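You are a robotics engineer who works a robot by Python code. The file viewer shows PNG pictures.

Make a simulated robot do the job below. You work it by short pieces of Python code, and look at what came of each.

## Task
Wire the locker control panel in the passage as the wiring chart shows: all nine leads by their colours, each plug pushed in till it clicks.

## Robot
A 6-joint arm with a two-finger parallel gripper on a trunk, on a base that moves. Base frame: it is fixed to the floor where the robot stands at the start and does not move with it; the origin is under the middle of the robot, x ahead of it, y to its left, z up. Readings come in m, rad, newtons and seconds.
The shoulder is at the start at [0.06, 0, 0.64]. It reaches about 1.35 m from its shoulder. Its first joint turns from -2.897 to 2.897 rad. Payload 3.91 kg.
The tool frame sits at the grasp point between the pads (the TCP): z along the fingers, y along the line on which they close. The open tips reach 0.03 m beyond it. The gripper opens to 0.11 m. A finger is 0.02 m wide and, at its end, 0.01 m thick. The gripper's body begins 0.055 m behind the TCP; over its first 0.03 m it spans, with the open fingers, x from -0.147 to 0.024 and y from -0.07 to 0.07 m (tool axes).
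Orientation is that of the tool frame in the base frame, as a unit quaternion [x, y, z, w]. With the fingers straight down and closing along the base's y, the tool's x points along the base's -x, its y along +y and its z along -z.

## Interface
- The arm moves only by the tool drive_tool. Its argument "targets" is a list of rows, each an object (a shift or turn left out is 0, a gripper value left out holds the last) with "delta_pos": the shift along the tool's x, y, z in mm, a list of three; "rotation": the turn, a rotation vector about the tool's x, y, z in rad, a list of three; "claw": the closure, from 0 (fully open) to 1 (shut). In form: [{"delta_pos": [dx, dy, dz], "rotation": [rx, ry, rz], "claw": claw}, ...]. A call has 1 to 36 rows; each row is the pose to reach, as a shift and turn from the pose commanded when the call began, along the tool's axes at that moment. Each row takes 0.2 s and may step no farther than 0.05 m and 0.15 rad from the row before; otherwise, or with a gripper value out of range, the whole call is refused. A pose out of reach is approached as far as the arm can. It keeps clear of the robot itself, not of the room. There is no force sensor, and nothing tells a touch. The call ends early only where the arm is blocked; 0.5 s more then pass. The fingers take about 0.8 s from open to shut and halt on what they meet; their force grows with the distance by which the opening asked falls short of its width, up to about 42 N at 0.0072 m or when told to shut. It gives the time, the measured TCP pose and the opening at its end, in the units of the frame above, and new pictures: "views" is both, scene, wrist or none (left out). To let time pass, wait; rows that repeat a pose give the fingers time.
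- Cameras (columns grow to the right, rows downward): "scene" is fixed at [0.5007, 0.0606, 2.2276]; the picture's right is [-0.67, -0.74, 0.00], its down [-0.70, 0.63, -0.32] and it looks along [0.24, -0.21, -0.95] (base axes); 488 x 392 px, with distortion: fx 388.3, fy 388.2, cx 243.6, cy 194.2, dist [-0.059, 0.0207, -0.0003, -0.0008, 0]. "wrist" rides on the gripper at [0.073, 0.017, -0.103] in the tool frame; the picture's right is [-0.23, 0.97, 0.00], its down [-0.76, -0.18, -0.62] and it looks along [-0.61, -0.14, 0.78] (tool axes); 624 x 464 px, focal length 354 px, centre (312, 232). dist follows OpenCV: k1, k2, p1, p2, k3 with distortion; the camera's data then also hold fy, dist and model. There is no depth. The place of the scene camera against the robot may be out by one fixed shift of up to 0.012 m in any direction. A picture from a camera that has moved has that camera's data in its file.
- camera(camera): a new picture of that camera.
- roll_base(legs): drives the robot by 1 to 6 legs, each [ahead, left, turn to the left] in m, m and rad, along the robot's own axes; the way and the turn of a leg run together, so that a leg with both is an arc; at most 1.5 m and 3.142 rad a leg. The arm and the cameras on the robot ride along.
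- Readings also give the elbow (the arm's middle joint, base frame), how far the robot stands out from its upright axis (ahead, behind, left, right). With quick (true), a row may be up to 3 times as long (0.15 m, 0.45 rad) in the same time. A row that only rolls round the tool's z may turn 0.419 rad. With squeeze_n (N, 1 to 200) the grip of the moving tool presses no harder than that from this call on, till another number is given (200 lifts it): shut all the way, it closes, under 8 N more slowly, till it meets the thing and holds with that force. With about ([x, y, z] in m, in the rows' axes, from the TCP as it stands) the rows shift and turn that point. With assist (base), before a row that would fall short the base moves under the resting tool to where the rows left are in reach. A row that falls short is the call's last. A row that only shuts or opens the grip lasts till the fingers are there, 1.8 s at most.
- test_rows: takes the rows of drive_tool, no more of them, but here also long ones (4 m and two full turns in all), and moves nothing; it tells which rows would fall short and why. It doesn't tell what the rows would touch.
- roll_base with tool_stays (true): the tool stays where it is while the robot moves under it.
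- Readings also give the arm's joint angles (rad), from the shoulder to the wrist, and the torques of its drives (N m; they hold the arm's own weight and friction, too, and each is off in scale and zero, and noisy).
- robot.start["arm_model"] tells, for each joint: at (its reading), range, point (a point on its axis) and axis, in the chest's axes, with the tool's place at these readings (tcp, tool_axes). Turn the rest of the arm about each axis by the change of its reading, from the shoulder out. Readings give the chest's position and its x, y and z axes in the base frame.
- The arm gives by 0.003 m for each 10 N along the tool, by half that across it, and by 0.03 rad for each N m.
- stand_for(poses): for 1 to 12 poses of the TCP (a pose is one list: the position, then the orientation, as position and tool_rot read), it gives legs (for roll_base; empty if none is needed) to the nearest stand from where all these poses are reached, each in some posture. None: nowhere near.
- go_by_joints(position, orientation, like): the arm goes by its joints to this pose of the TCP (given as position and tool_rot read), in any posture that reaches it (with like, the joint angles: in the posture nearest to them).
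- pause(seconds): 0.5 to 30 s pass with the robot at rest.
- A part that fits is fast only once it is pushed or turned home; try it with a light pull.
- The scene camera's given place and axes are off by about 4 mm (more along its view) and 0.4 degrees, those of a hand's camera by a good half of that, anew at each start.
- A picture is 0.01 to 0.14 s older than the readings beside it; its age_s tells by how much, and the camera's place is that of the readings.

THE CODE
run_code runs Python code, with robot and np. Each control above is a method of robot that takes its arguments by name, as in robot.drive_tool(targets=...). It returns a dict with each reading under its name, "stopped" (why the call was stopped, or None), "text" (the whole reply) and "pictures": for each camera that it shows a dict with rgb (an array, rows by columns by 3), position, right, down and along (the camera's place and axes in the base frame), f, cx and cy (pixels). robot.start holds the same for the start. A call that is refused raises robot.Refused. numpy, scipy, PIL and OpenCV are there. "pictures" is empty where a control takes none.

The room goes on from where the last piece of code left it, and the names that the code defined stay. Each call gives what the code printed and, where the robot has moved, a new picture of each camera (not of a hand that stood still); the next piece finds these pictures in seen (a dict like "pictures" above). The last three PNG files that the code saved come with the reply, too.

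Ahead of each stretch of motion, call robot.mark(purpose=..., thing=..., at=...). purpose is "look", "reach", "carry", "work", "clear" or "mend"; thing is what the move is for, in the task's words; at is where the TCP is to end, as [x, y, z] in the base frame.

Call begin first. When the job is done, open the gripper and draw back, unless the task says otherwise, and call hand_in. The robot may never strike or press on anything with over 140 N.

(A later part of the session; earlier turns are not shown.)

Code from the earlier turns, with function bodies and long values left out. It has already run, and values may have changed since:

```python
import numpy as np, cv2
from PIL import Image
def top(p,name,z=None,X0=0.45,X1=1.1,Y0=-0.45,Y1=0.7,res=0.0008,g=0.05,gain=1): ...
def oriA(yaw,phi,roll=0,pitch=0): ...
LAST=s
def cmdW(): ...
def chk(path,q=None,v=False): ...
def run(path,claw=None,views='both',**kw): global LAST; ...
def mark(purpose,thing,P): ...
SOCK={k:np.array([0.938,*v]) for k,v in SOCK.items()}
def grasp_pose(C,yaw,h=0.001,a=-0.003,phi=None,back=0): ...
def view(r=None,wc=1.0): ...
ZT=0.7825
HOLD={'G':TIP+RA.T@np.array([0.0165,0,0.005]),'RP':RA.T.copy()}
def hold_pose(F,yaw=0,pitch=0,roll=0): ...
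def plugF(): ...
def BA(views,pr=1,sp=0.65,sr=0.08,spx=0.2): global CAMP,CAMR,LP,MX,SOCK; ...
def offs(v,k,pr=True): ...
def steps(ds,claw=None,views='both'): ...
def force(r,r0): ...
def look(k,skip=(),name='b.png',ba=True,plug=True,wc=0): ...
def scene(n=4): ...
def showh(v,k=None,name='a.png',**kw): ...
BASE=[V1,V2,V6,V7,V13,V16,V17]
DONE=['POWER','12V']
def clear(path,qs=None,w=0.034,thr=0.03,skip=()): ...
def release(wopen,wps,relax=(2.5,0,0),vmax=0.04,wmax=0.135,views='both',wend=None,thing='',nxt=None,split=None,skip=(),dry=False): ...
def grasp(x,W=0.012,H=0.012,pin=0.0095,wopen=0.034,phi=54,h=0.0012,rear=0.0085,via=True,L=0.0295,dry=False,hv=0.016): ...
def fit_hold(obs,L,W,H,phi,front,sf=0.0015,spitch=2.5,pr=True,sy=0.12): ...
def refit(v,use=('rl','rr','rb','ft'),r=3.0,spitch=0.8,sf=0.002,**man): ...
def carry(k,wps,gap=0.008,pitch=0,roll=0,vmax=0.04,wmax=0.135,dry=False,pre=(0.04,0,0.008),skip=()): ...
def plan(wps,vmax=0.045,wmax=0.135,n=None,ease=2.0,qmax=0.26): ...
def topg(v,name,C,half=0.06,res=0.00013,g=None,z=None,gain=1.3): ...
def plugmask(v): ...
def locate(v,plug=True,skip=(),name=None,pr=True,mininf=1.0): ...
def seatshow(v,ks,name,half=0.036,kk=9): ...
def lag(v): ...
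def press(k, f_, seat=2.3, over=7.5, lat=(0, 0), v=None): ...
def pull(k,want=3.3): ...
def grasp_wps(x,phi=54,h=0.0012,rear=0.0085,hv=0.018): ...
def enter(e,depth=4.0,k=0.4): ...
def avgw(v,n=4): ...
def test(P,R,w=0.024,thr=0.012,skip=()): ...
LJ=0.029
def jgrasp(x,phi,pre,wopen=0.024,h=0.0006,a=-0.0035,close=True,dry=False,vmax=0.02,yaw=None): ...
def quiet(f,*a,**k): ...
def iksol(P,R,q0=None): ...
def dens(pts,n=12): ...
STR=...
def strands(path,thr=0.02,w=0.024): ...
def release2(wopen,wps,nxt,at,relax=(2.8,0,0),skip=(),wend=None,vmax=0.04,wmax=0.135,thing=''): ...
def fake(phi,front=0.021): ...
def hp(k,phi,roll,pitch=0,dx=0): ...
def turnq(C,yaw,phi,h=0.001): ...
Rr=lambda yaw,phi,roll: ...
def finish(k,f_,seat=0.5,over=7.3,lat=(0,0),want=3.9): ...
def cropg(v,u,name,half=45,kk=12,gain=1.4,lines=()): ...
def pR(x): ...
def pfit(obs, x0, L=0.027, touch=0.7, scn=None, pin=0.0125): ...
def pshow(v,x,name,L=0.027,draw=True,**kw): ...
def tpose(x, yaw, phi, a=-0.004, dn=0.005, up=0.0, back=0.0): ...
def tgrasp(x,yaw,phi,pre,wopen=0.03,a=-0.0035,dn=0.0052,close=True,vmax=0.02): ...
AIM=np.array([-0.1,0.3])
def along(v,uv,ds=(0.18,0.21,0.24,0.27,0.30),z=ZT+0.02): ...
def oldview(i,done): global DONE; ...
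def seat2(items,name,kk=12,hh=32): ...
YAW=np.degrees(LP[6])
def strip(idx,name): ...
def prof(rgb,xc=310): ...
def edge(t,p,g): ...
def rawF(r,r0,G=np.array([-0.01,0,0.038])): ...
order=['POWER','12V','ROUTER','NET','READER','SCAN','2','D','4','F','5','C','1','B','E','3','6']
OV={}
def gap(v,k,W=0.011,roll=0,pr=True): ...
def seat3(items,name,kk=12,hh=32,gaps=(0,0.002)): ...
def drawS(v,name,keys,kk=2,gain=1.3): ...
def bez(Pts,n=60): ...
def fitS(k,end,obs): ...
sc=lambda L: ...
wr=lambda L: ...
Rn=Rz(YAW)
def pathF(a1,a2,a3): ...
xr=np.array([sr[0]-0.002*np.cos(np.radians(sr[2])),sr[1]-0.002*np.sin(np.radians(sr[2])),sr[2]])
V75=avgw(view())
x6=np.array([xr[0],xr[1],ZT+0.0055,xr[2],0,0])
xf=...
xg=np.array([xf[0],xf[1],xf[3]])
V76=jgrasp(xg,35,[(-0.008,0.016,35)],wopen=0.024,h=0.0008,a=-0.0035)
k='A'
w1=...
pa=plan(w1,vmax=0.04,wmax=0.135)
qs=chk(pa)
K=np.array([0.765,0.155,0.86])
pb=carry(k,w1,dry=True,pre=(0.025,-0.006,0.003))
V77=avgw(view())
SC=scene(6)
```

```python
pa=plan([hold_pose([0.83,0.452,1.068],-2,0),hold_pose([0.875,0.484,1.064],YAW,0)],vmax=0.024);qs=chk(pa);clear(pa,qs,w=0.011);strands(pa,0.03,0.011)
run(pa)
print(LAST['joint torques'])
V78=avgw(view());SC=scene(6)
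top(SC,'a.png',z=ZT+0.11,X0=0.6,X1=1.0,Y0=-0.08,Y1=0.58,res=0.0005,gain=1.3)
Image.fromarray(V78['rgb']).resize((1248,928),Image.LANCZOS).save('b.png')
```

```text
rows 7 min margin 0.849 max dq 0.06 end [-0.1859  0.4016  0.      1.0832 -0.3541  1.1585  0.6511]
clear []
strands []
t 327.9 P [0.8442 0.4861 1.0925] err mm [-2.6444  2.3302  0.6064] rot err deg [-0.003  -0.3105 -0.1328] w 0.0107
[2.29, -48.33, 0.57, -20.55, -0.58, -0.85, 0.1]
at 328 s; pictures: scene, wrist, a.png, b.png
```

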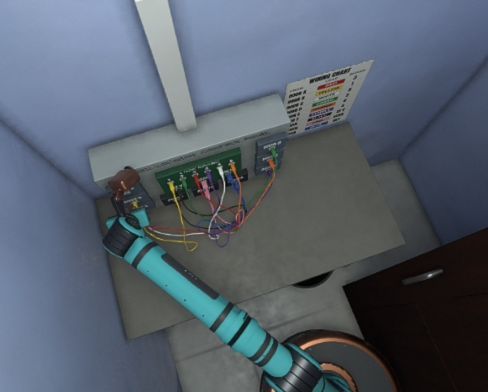

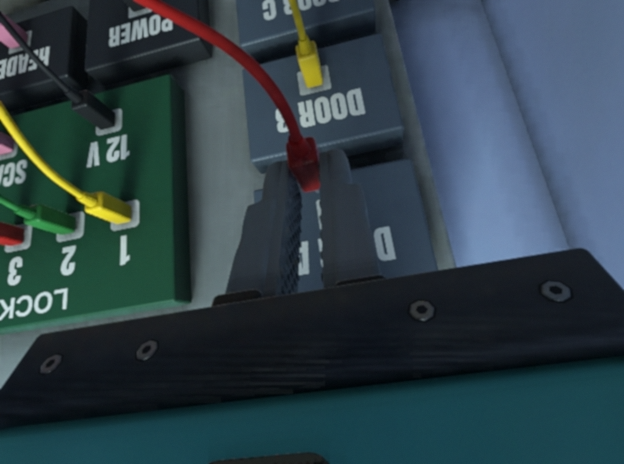

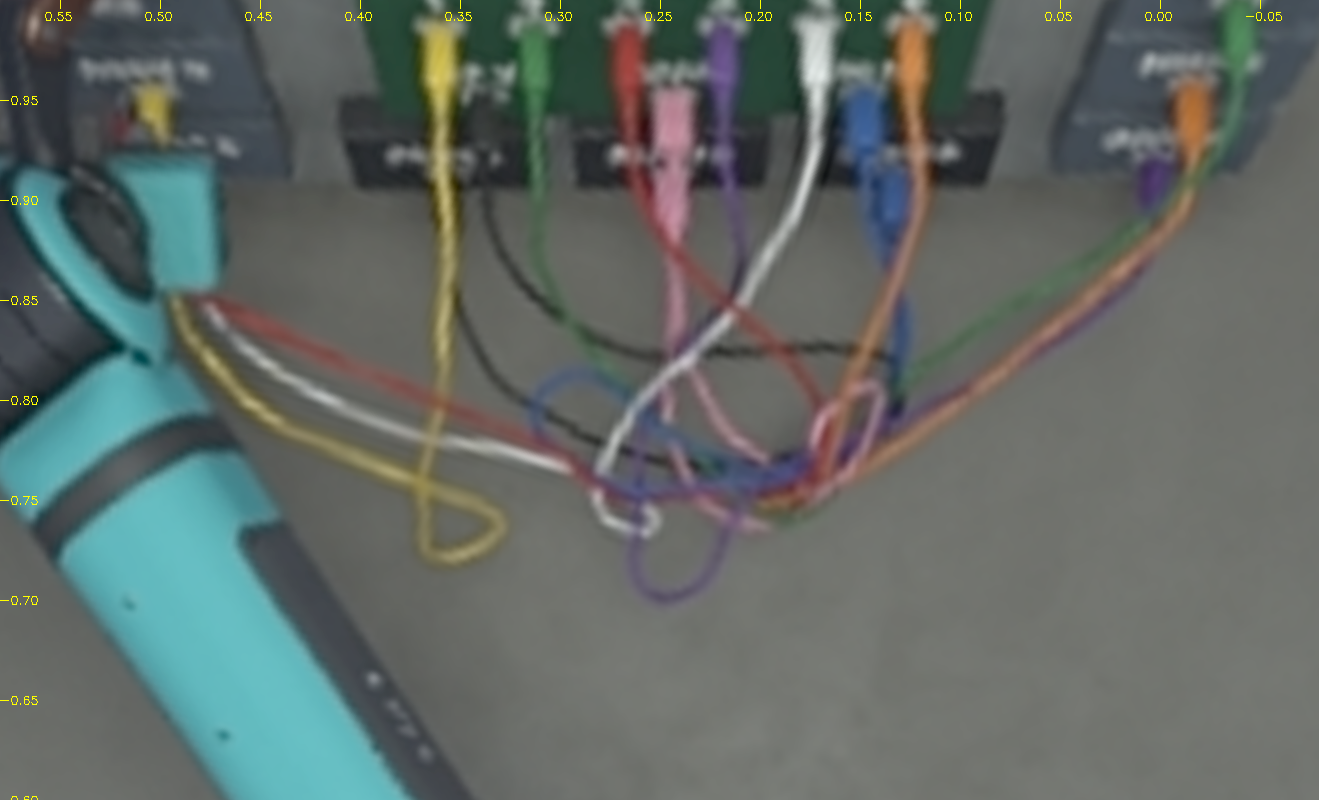

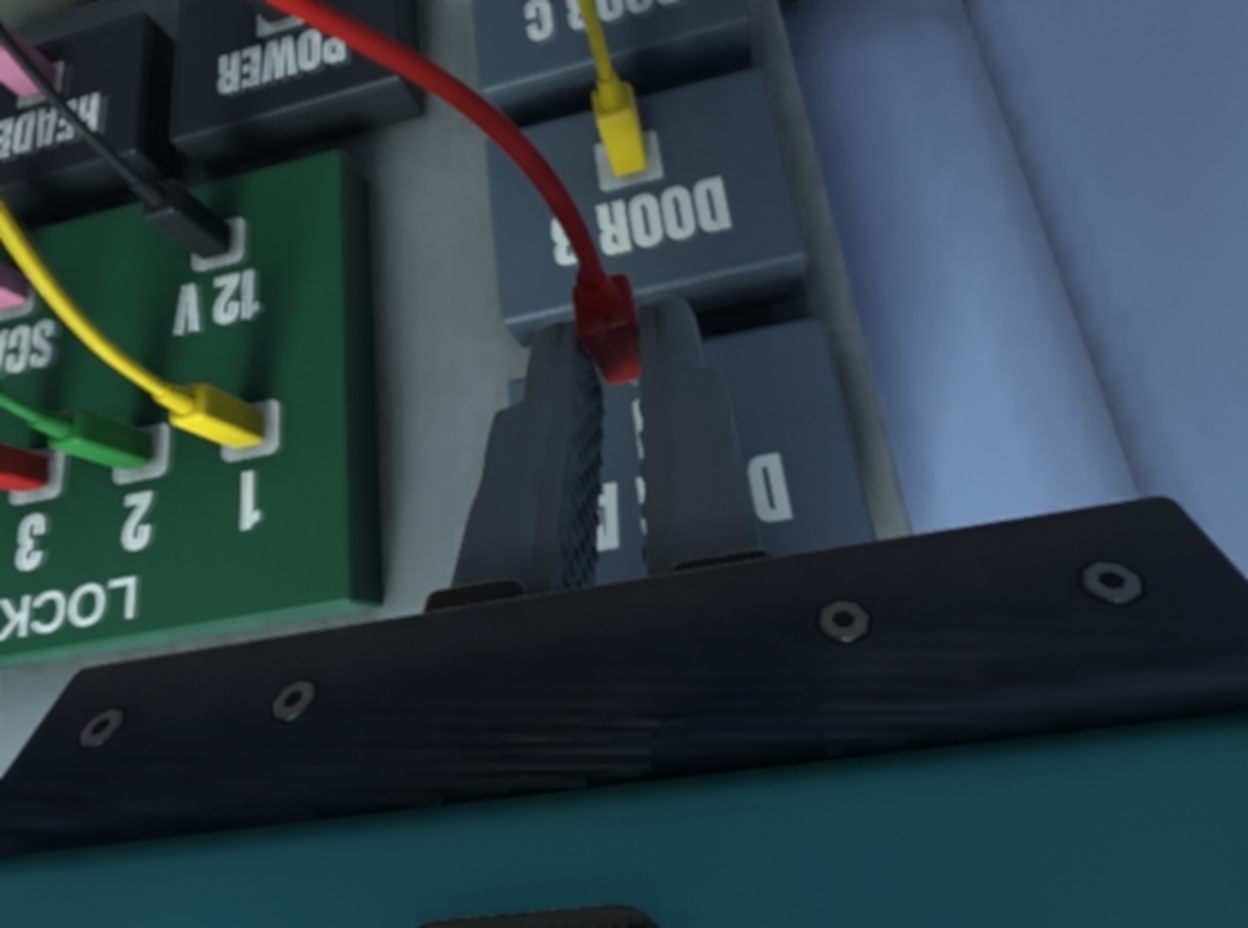

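```python
VIEWS=BASE.copy()
v,e,f_,ang=quiet(look,k,wc=1,name=None);offs(v,k);VA0=v
d=np.r_[-8.0-e[0]*1e3,AIM-e[1:]*1e3+0.5*lag(v)[1:]];print(d)
steps([d*a for a in(0.25,0.6,0.88,1)])
v,e,f_,ang=look(k,wc=1,name=None);R0=LAST;VS=v
showh(avgw(v),k,'a.png')
```

```text
A tip mm [-38.05  -3.93   1.02] front mm [-52.05  -3.88   0.98] yaw,pitch,roll [-0.2  -0.15 -0.12] pose-cmd [-1.32  1.54 -0.38]
[30.0527  4.5992 -0.9102]
t 330.0 P [0.8773 0.4899 1.0888] err mm [ 0.4498  1.4037 -2.1834] rot err deg [-0.1435 -0.3403 -0.0592] w 0.0107
B tpl [-1.  -0.5] inf 10 bad 0.39 REJ; 1 tpl [-1.2 -0.7] inf 5 bad 0.01; 2 tpl [-1.5 -0.5] inf 8 bad 0.02; 12V tpl [-1.3 -0.9] inf 19 bad 0.01; POWER tpl [-1.3 -1.4] inf 8 bad 0.02; READER tpl [-1.6 -1.3] inf 1 bad 0.00
layout [ 927.2  244.6 1062.6 1036.6  959.6  855.6    6.4    0.3] sd [0.7 0.2 0.3 0.3 0.3 0.3 1.1 0.3]
mount [ 0.88  1.62  1.26  0.04 -0.06  0.17  0.91] [0.33 0.23 0.58 0.05 0.04 0.05 0.21] chi2 92 227
[ 0.64  0.52  0.14 -0.    0.   -0.  ] {'1': (-0.0, 0.1), '2': (0.1, -0.2), '12V': (-0.0, -0.0), 'POWER': (0.1, 0.0), 'READER': (-0.1, 0.0)}
tau [1.85, -49.92, 0.48, -20.4, -0.44, -1.22, 0.09]
A tip mm [-5.89  0.12 -0.48] front mm [-19.89   0.15  -0.55] yaw,pitch,roll [-0.11 -0.3  -0.11] pose-cmd [ 0.56  0.89 -1.08]
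at 330 s; pictures: scene, wrist, a.png
```

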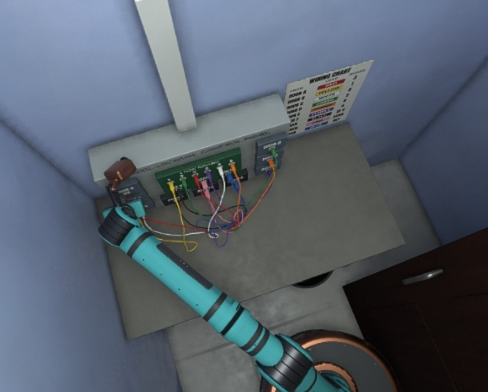

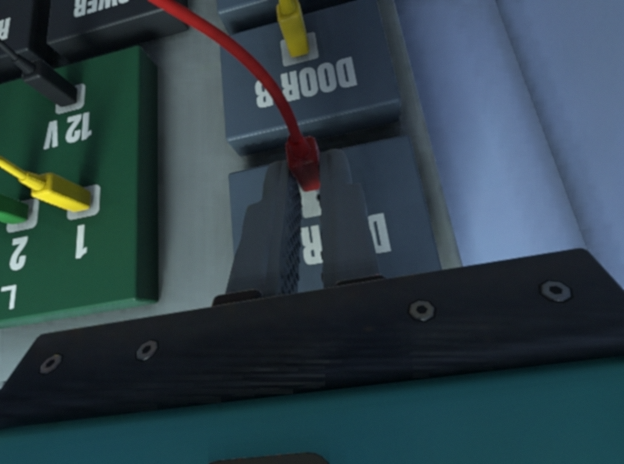

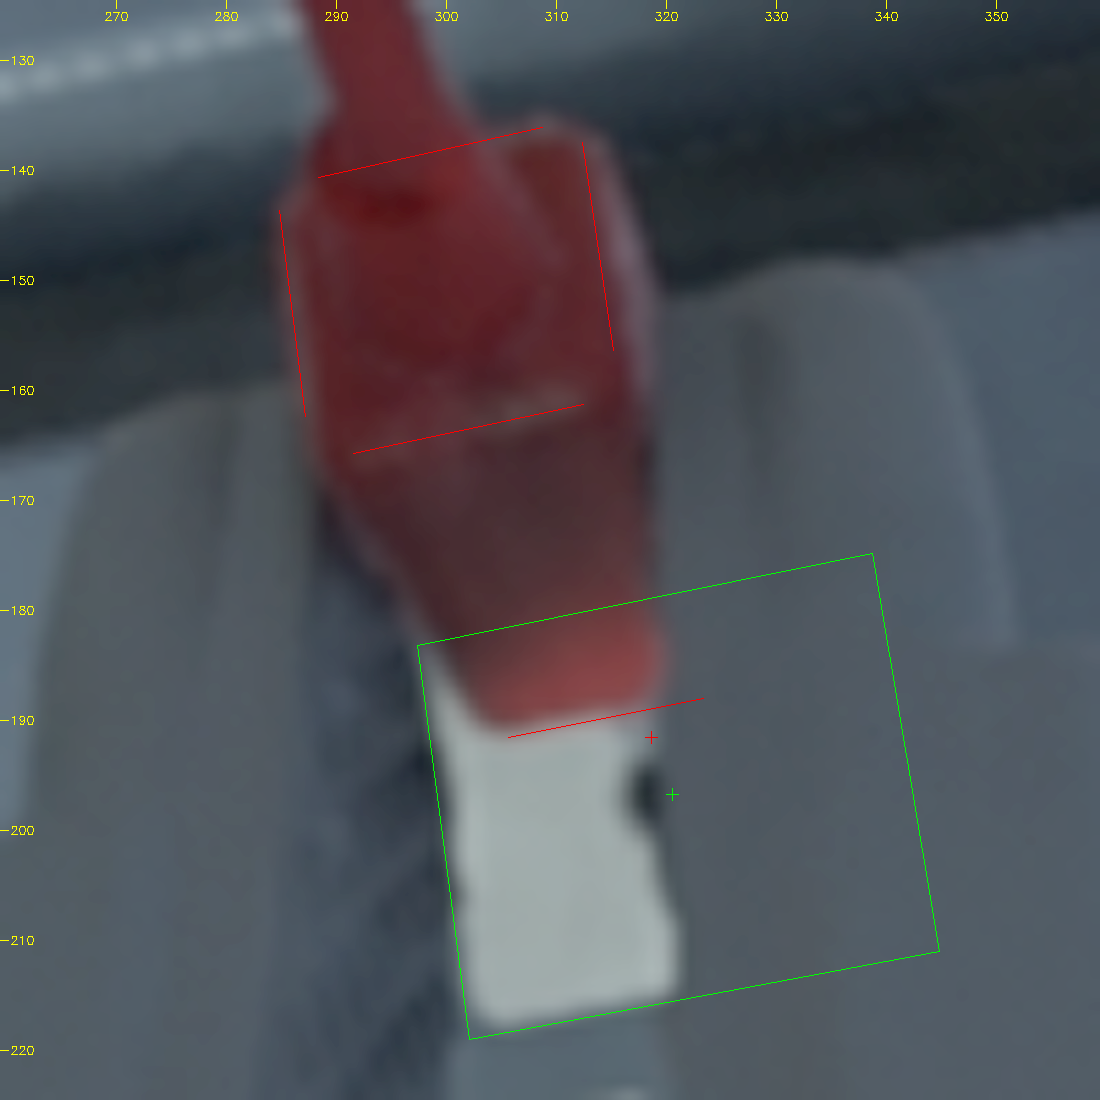

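```python
mark('work','red lead plug into DOOR A',cmdW()[0]+[0.02,0,0])
enter(e,8.0)
v,e,f_,ang=quiet(look,k,name=None);offs(v,k);print('F',np.round(force(LAST,R0),1))
showh(avgw(v),k,'a.png')
```

```text
cmd [13.89  0.13  0.35]
t 331.6 P [0.8896 0.4894 1.0906] err mm [-1.1074  0.6649 -0.7342] rot err deg [ 0.0073 -0.1616  0.13  ] w 0.0107
A tip mm [ 6.51 -0.03  0.36] front mm [-7.49 -0.04  0.32] yaw,pitch,roll [ 0.04 -0.14  0.  ] pose-cmd [-0.83  0.48 -0.48]
F [-2.2  0.5  1.1]
at 332 s; pictures: scene, wrist, a.png
```

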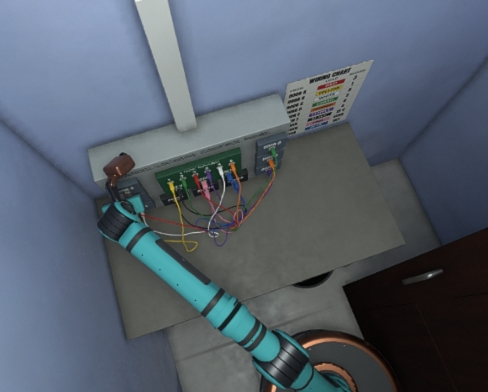

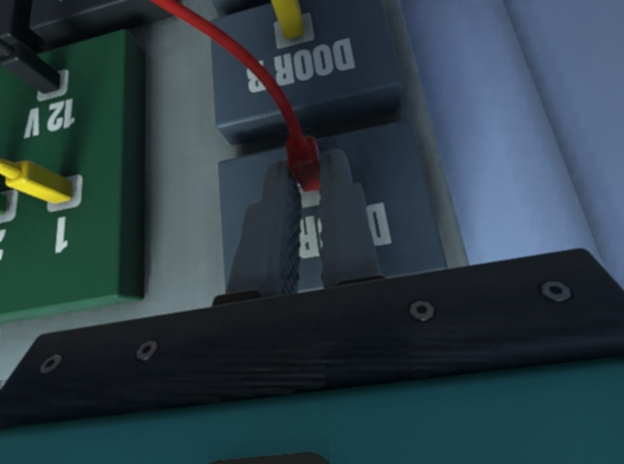

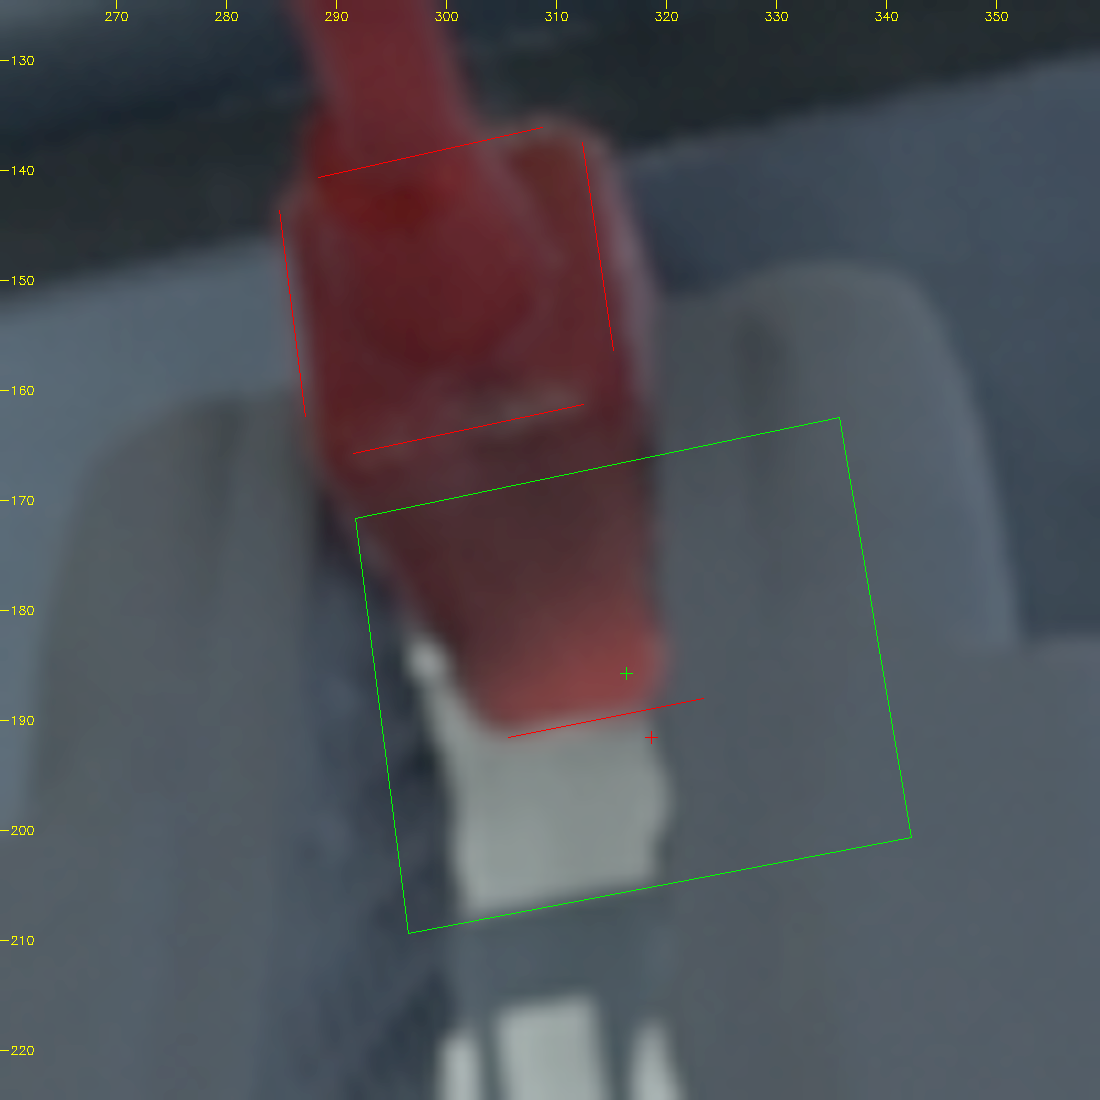

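```python
v,e,f_=quiet(press,k,f_,seat=0.8,over=8.6);offs(v,k);print('press F',np.round(force(LAST,R0),1));fp=f_.copy()
va=avgw(v);t,p=prof(va['rgb']);a,b=edge(t,p,190),edge(t,p,199);print(a,b,b-a)
showh(va,k,'a.png')
```

```text
A tip mm [14.47  0.13  0.01] front mm [0.48 0.19 0.39] yaw,pitch,roll [-0.27  1.56 -0.35] pose-cmd [-8.98  0.96  0.43]
press F [-34.8  -7.2  -6.8]
190.38636755282937 199.1405208237973 8.754153270967919
at 334 s; pictures: scene, wrist, a.png
```

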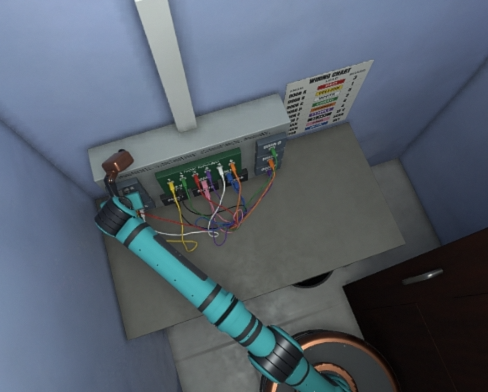

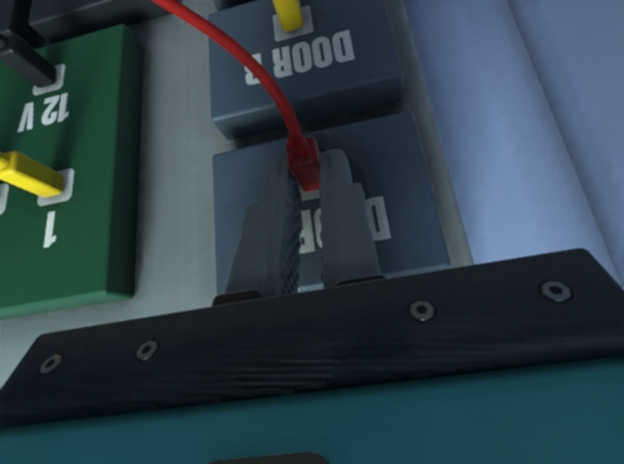

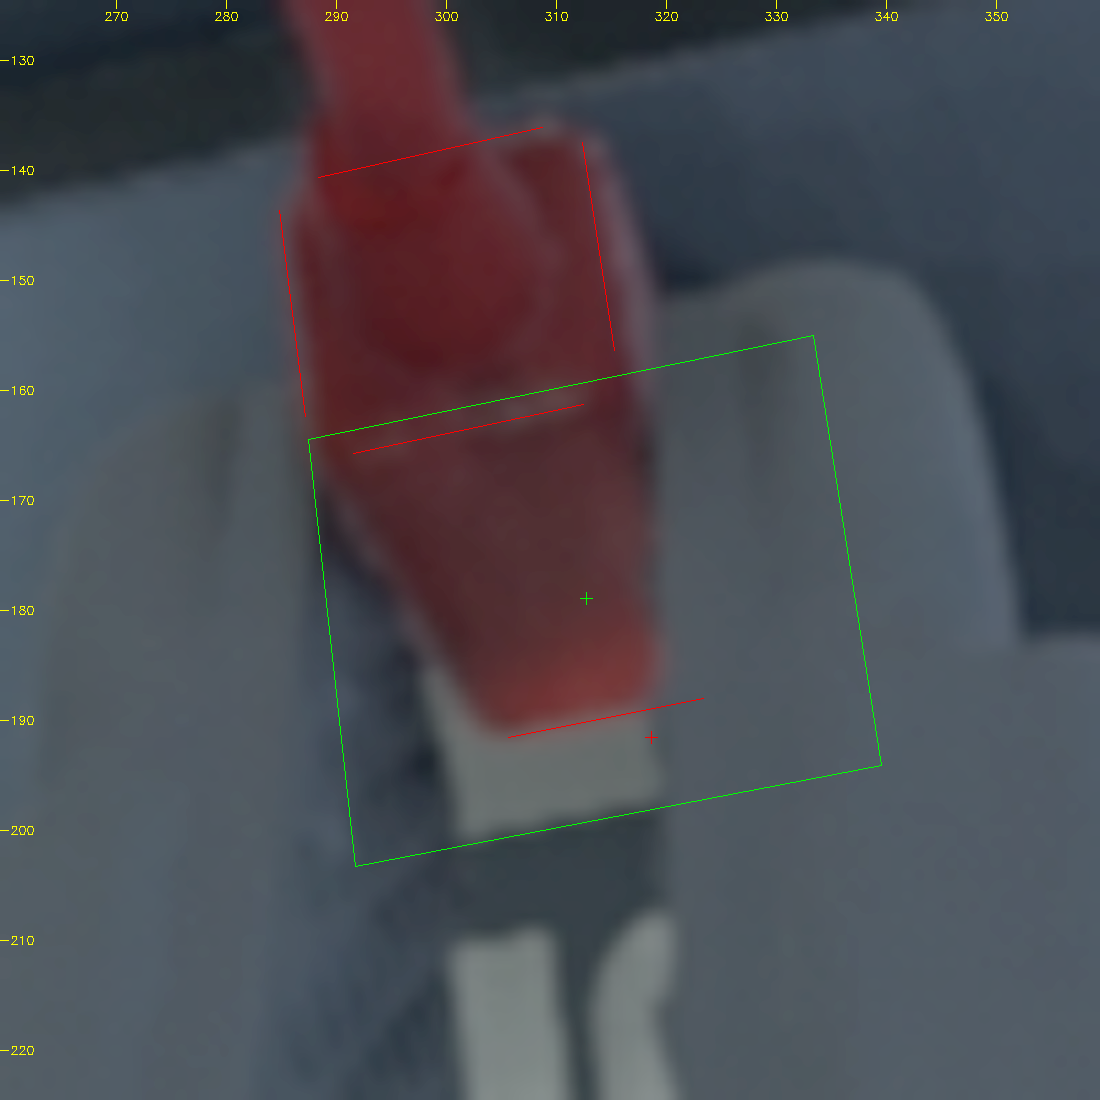

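```python
v,e,f_=quiet(pull,k,2.9);offs(v,k);print('pull F',np.round(force(LAST,R0),1),'moved mm',np.round(1e3*(f_-fp),2))
va=avgw(v);t,p=prof(va['rgb']);a,b=edge(t,p,190),edge(t,p,199);print(a,b,b-a)
DONE.append('A')
SC=scene(6)
top(SC,'a.png',z=ZT+0.11,X0=0.6,X1=1.0,Y0=-0.08,Y1=0.58,res=0.0005,gain=1.3)
vs=avgw(VS) if False else VS
seat2([(VA0,'3'),(VA0,'2')],'s1.png');seat2([(VS,'B'),(VA0,'B')],'s2.png')
print([(k_,round(gap(VA0,k_)[0],2)) for k_ in '123'])
```

```text
A tip mm [14.2   0.36  0.28] front mm [0.2  0.37 0.18] yaw,pitch,roll [-0.02 -0.43  0.02] pose-cmd [ 2.12  0.94 -0.75]
pull F [4.8 2.  1.5] moved mm [-0.27  0.18 -0.22]
190.39957236114785 200.06883161749042 9.66925925634257
[('1', -2.16), ('2', -1.01), ('3', -0.44)]
at 335 s; pictures: scene, wrist, a.png, s1.png, s2.png
```

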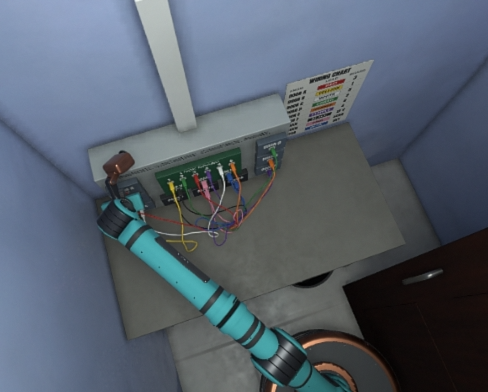

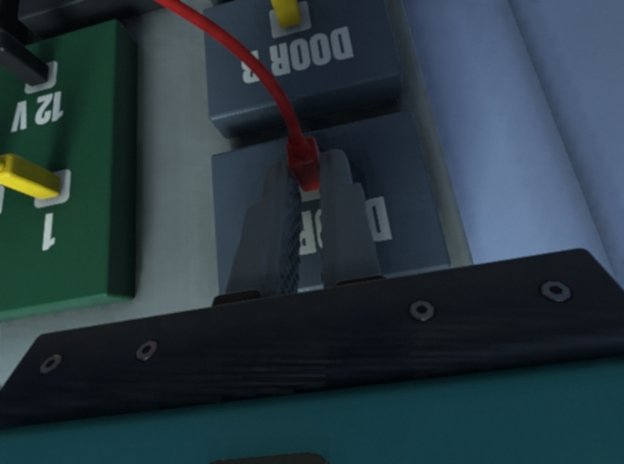

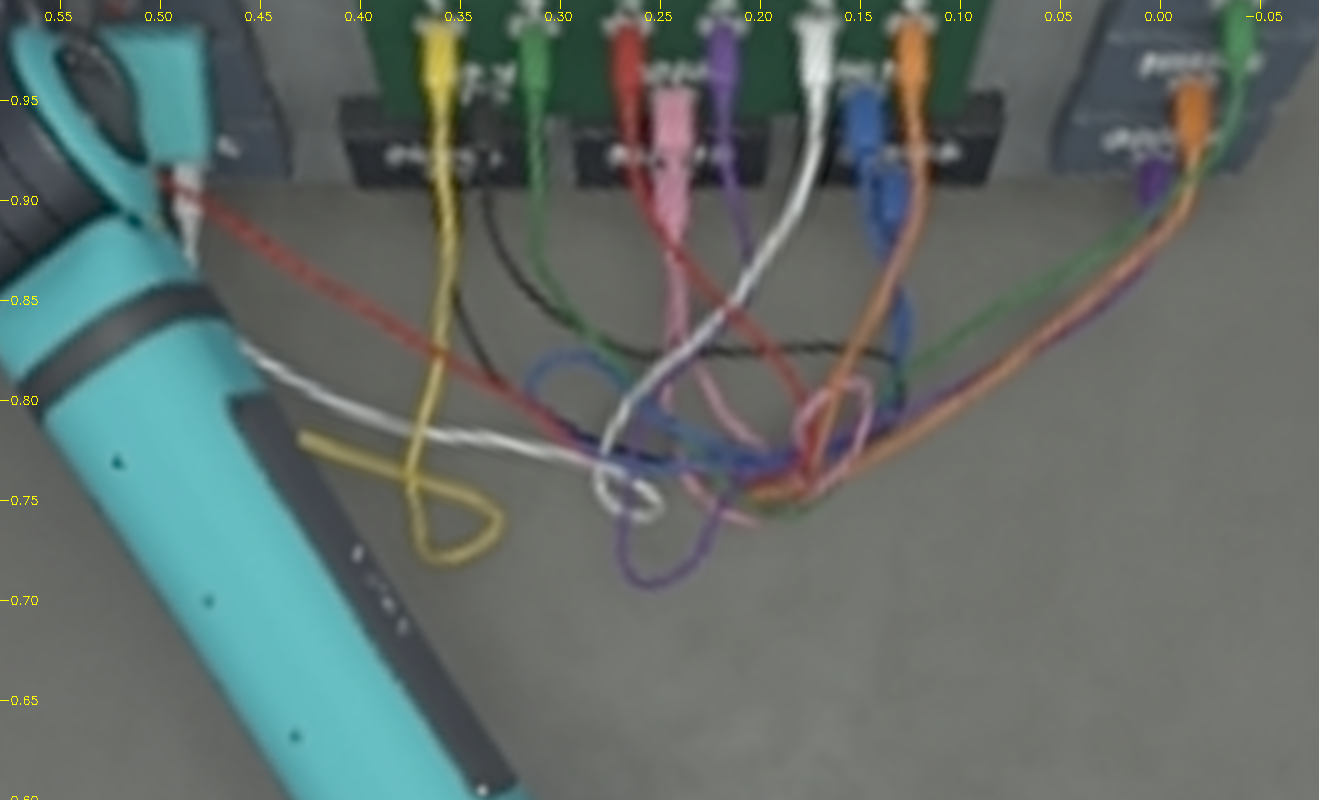

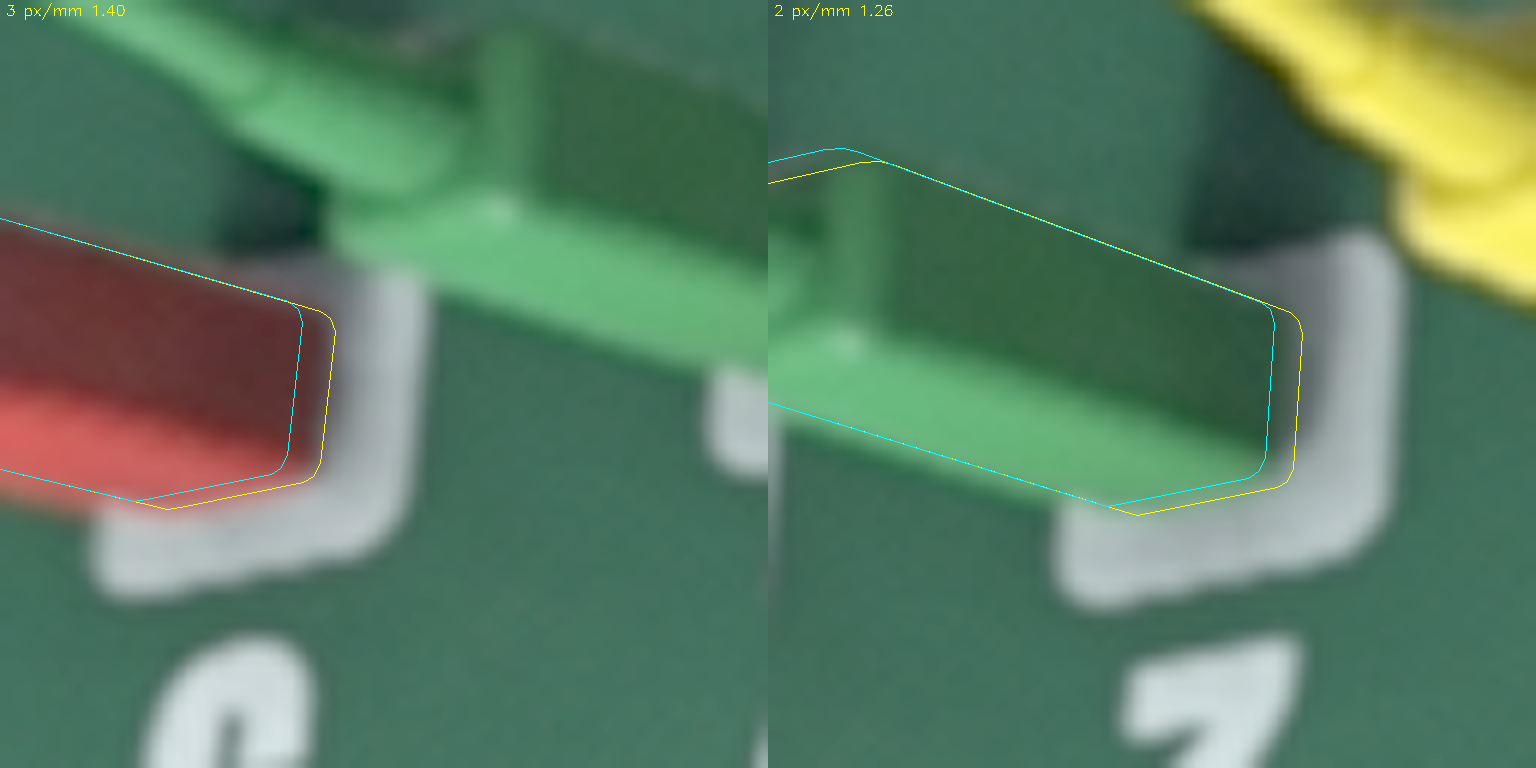

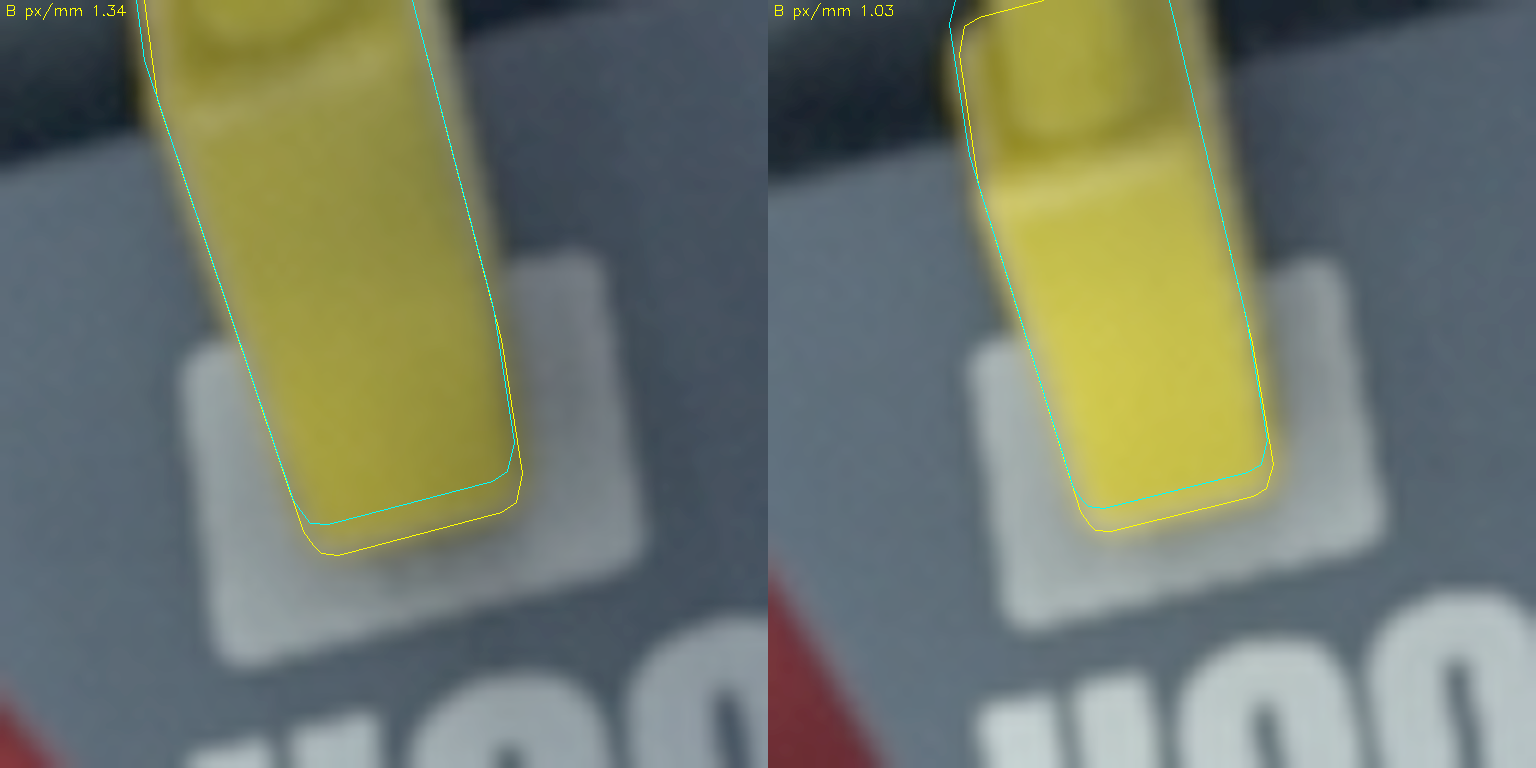

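```python
v101=oldview(101,order[:order.index('B')]);v77=V77;quiet(locate,v77,True);quiet(BA,BASE+[v77])
seat2([(OV[100],'C'),(v77,'C')],'s1.png');seat2([(v77,'READER'),(v77,'6')],'s2.png')
STR['redA']=dens([(0.887,0.49,1.063),(0.865,0.475,1.05),(0.81,0.36,0.97),(0.77,0.28,0.91)])
P,R=cmdW();P1=P+Rn@[0.003,0,0]
Rs=oriA(YAW,37.5)
wps=[(P1+[-0.028,0,0.02],R),(np.array([0.864,0.43,1.108]),oriA(YAW,36)),(np.array([0.866,0.362,1.09]),Rs)]
pa=release(0.024,wps,relax=(3.0,0,0),skip=['A'],dry=True,vmax=0.03);strands(pa,0.025)
```

```text
rows 10 min margin 0.793 max dq 0.07 end [-0.0453  0.2974  0.      1.2487 -0.3176  1.0144  0.5383]
clear [(1.3, 'fingers', 'doorsL', 0), (18.3, 'fingers', 'plug 1', 9)]
strands [(10, 'fingers', 'redA', 3), (21, 'fingers', 'yellow1', 9)]
at 335 s; pictures: s1.png, s2.png
```

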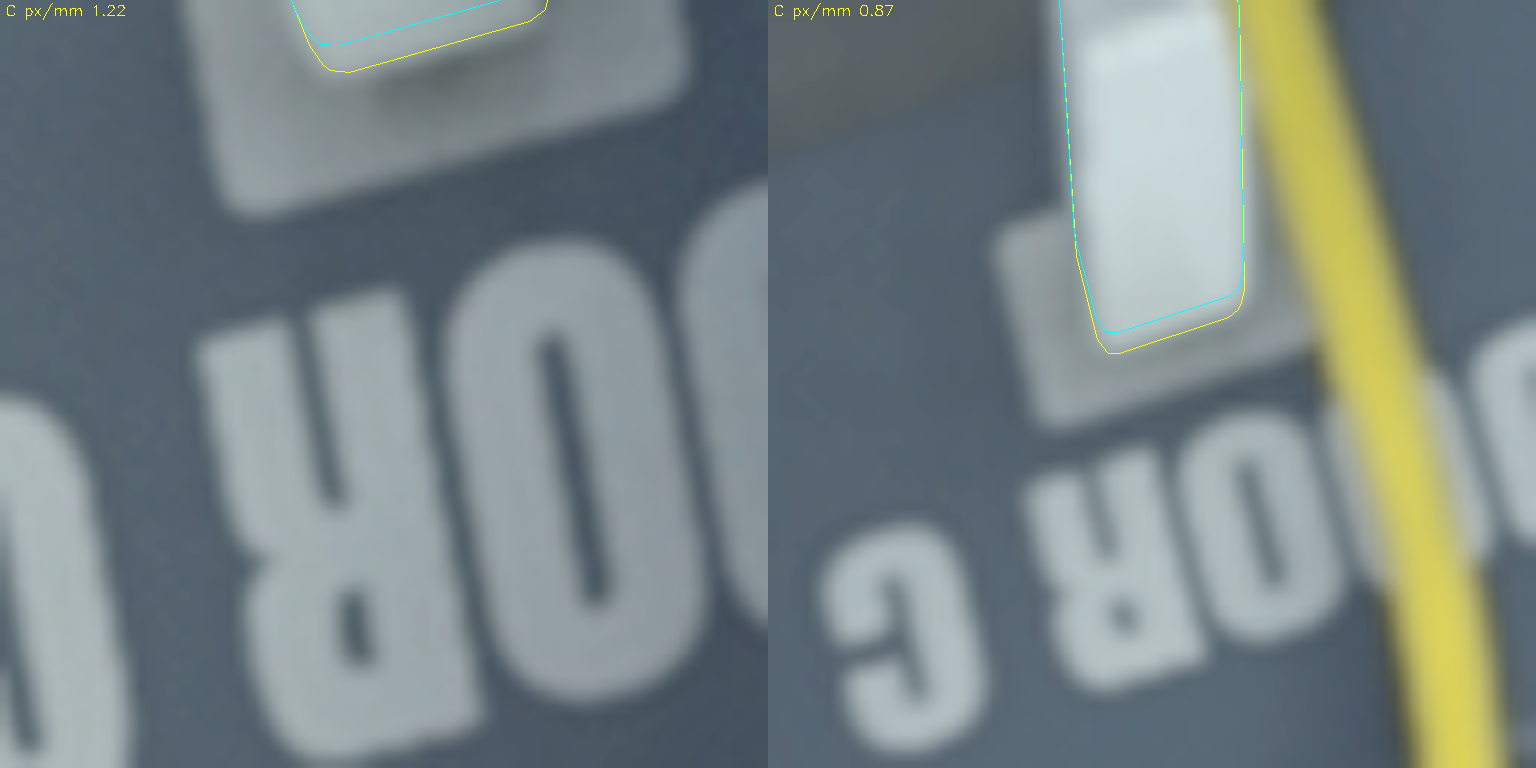

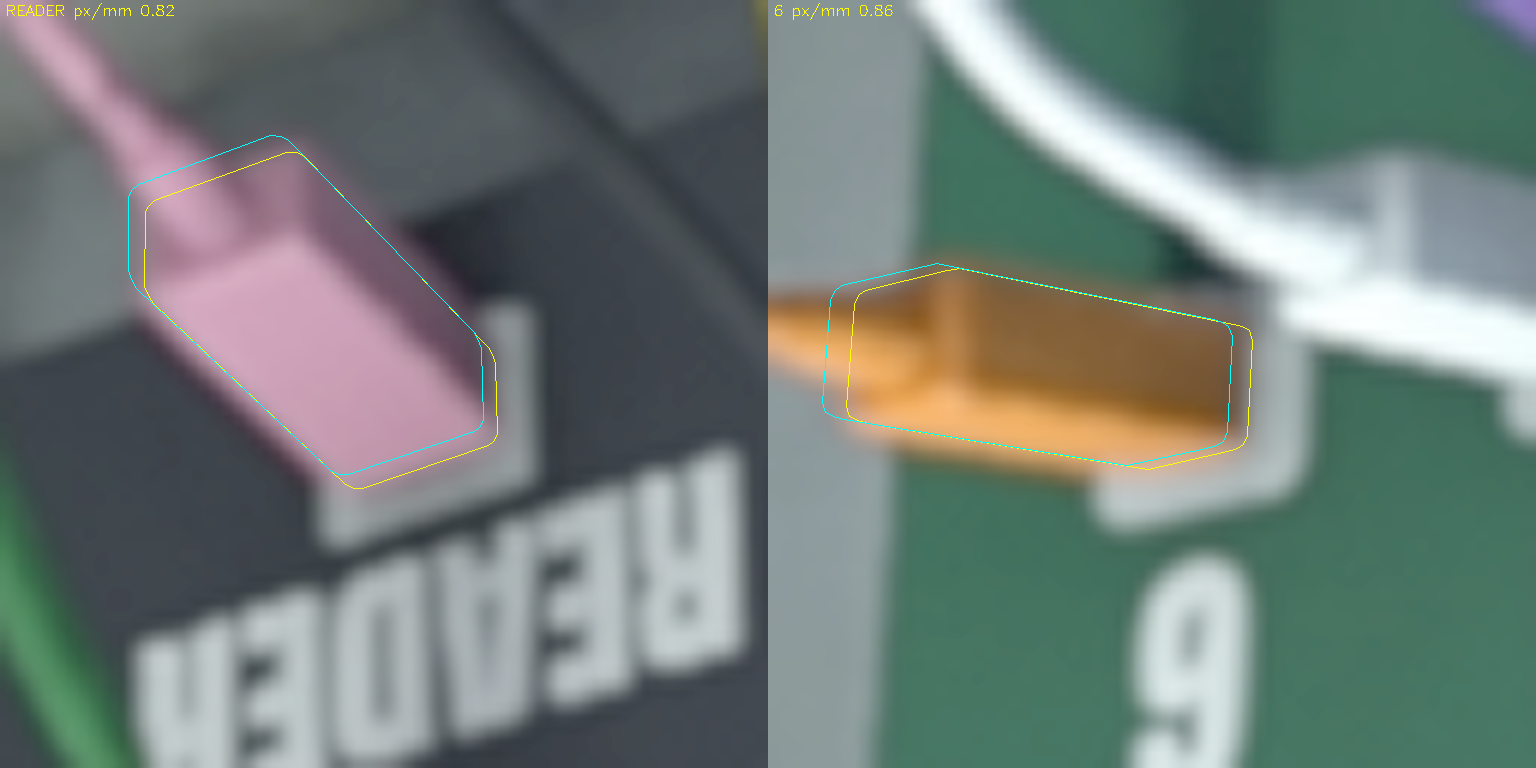

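```python
pre=[(P+Rn@[a*1e-3,0,0],R) for a in(3.5,7,9.5,9.5,6,3)]
mark('work','red lead plug pressed home in DOOR A',P+[0.003,0,0])
run(pre,[1.0]*len(pre),views=None)
mark('clear','red lead plug in DOOR A',wps[-1][0])
release(0.024,wps,relax=(-0.3,0,0),skip=['A'],vmax=0.03)
VIEWS=BASE.copy()
HOLD.update(G=np.array([-0.01,0.0001,0.038]),RP=oriA(0,37.5).T,pin=0.014,phi=37.5,L=LJ,W=0.011,H=0.011,front=0.0204)
v,e,f_,ang=quiet(look,'2',wc=1,name=None);offs(v,'2');VAs=va=avgw(v)
seat2([(va,'A'),(va,'B')],'s1.png');seat2([(va,'3'),(va,'4')],'s2.png')
print([(k_,round(gap(va,k_)[0],2)) for k_ in 'AB34'])
```

```text
t 336.2 P [0.897  0.4884 1.0916] err mm [-1.2671 -0.4353  0.2658] rot err deg [-0.1356  0.5141  0.1108] w 0.0107
rows 10 min margin 0.793 max dq 0.07 end [-0.0453  0.2974  0.      1.2487 -0.3176  1.0144  0.5383]
clear [(1.6, 'fingers', 'doorsL', 0), (18.3, 'fingers', 'plug 1', 9)]
t 338.9 P [0.8637 0.3628 1.0911] err mm [-2.3217  0.7988  1.1   ] rot err deg [0.1137 0.2475 0.1163] w 0.0237
2 tip mm [-16.96  56.33  29.9 ] front mm [-30.96  56.3   29.94] yaw,pitch,roll [0.13 0.2  0.16] pose-cmd [-1.38  1.23  0.75]
[('A', 0.45), ('B', 0.12), ('3', -0.17), ('4', -0.09)]
at 339 s; pictures: scene, wrist, s1.png, s2.png
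```

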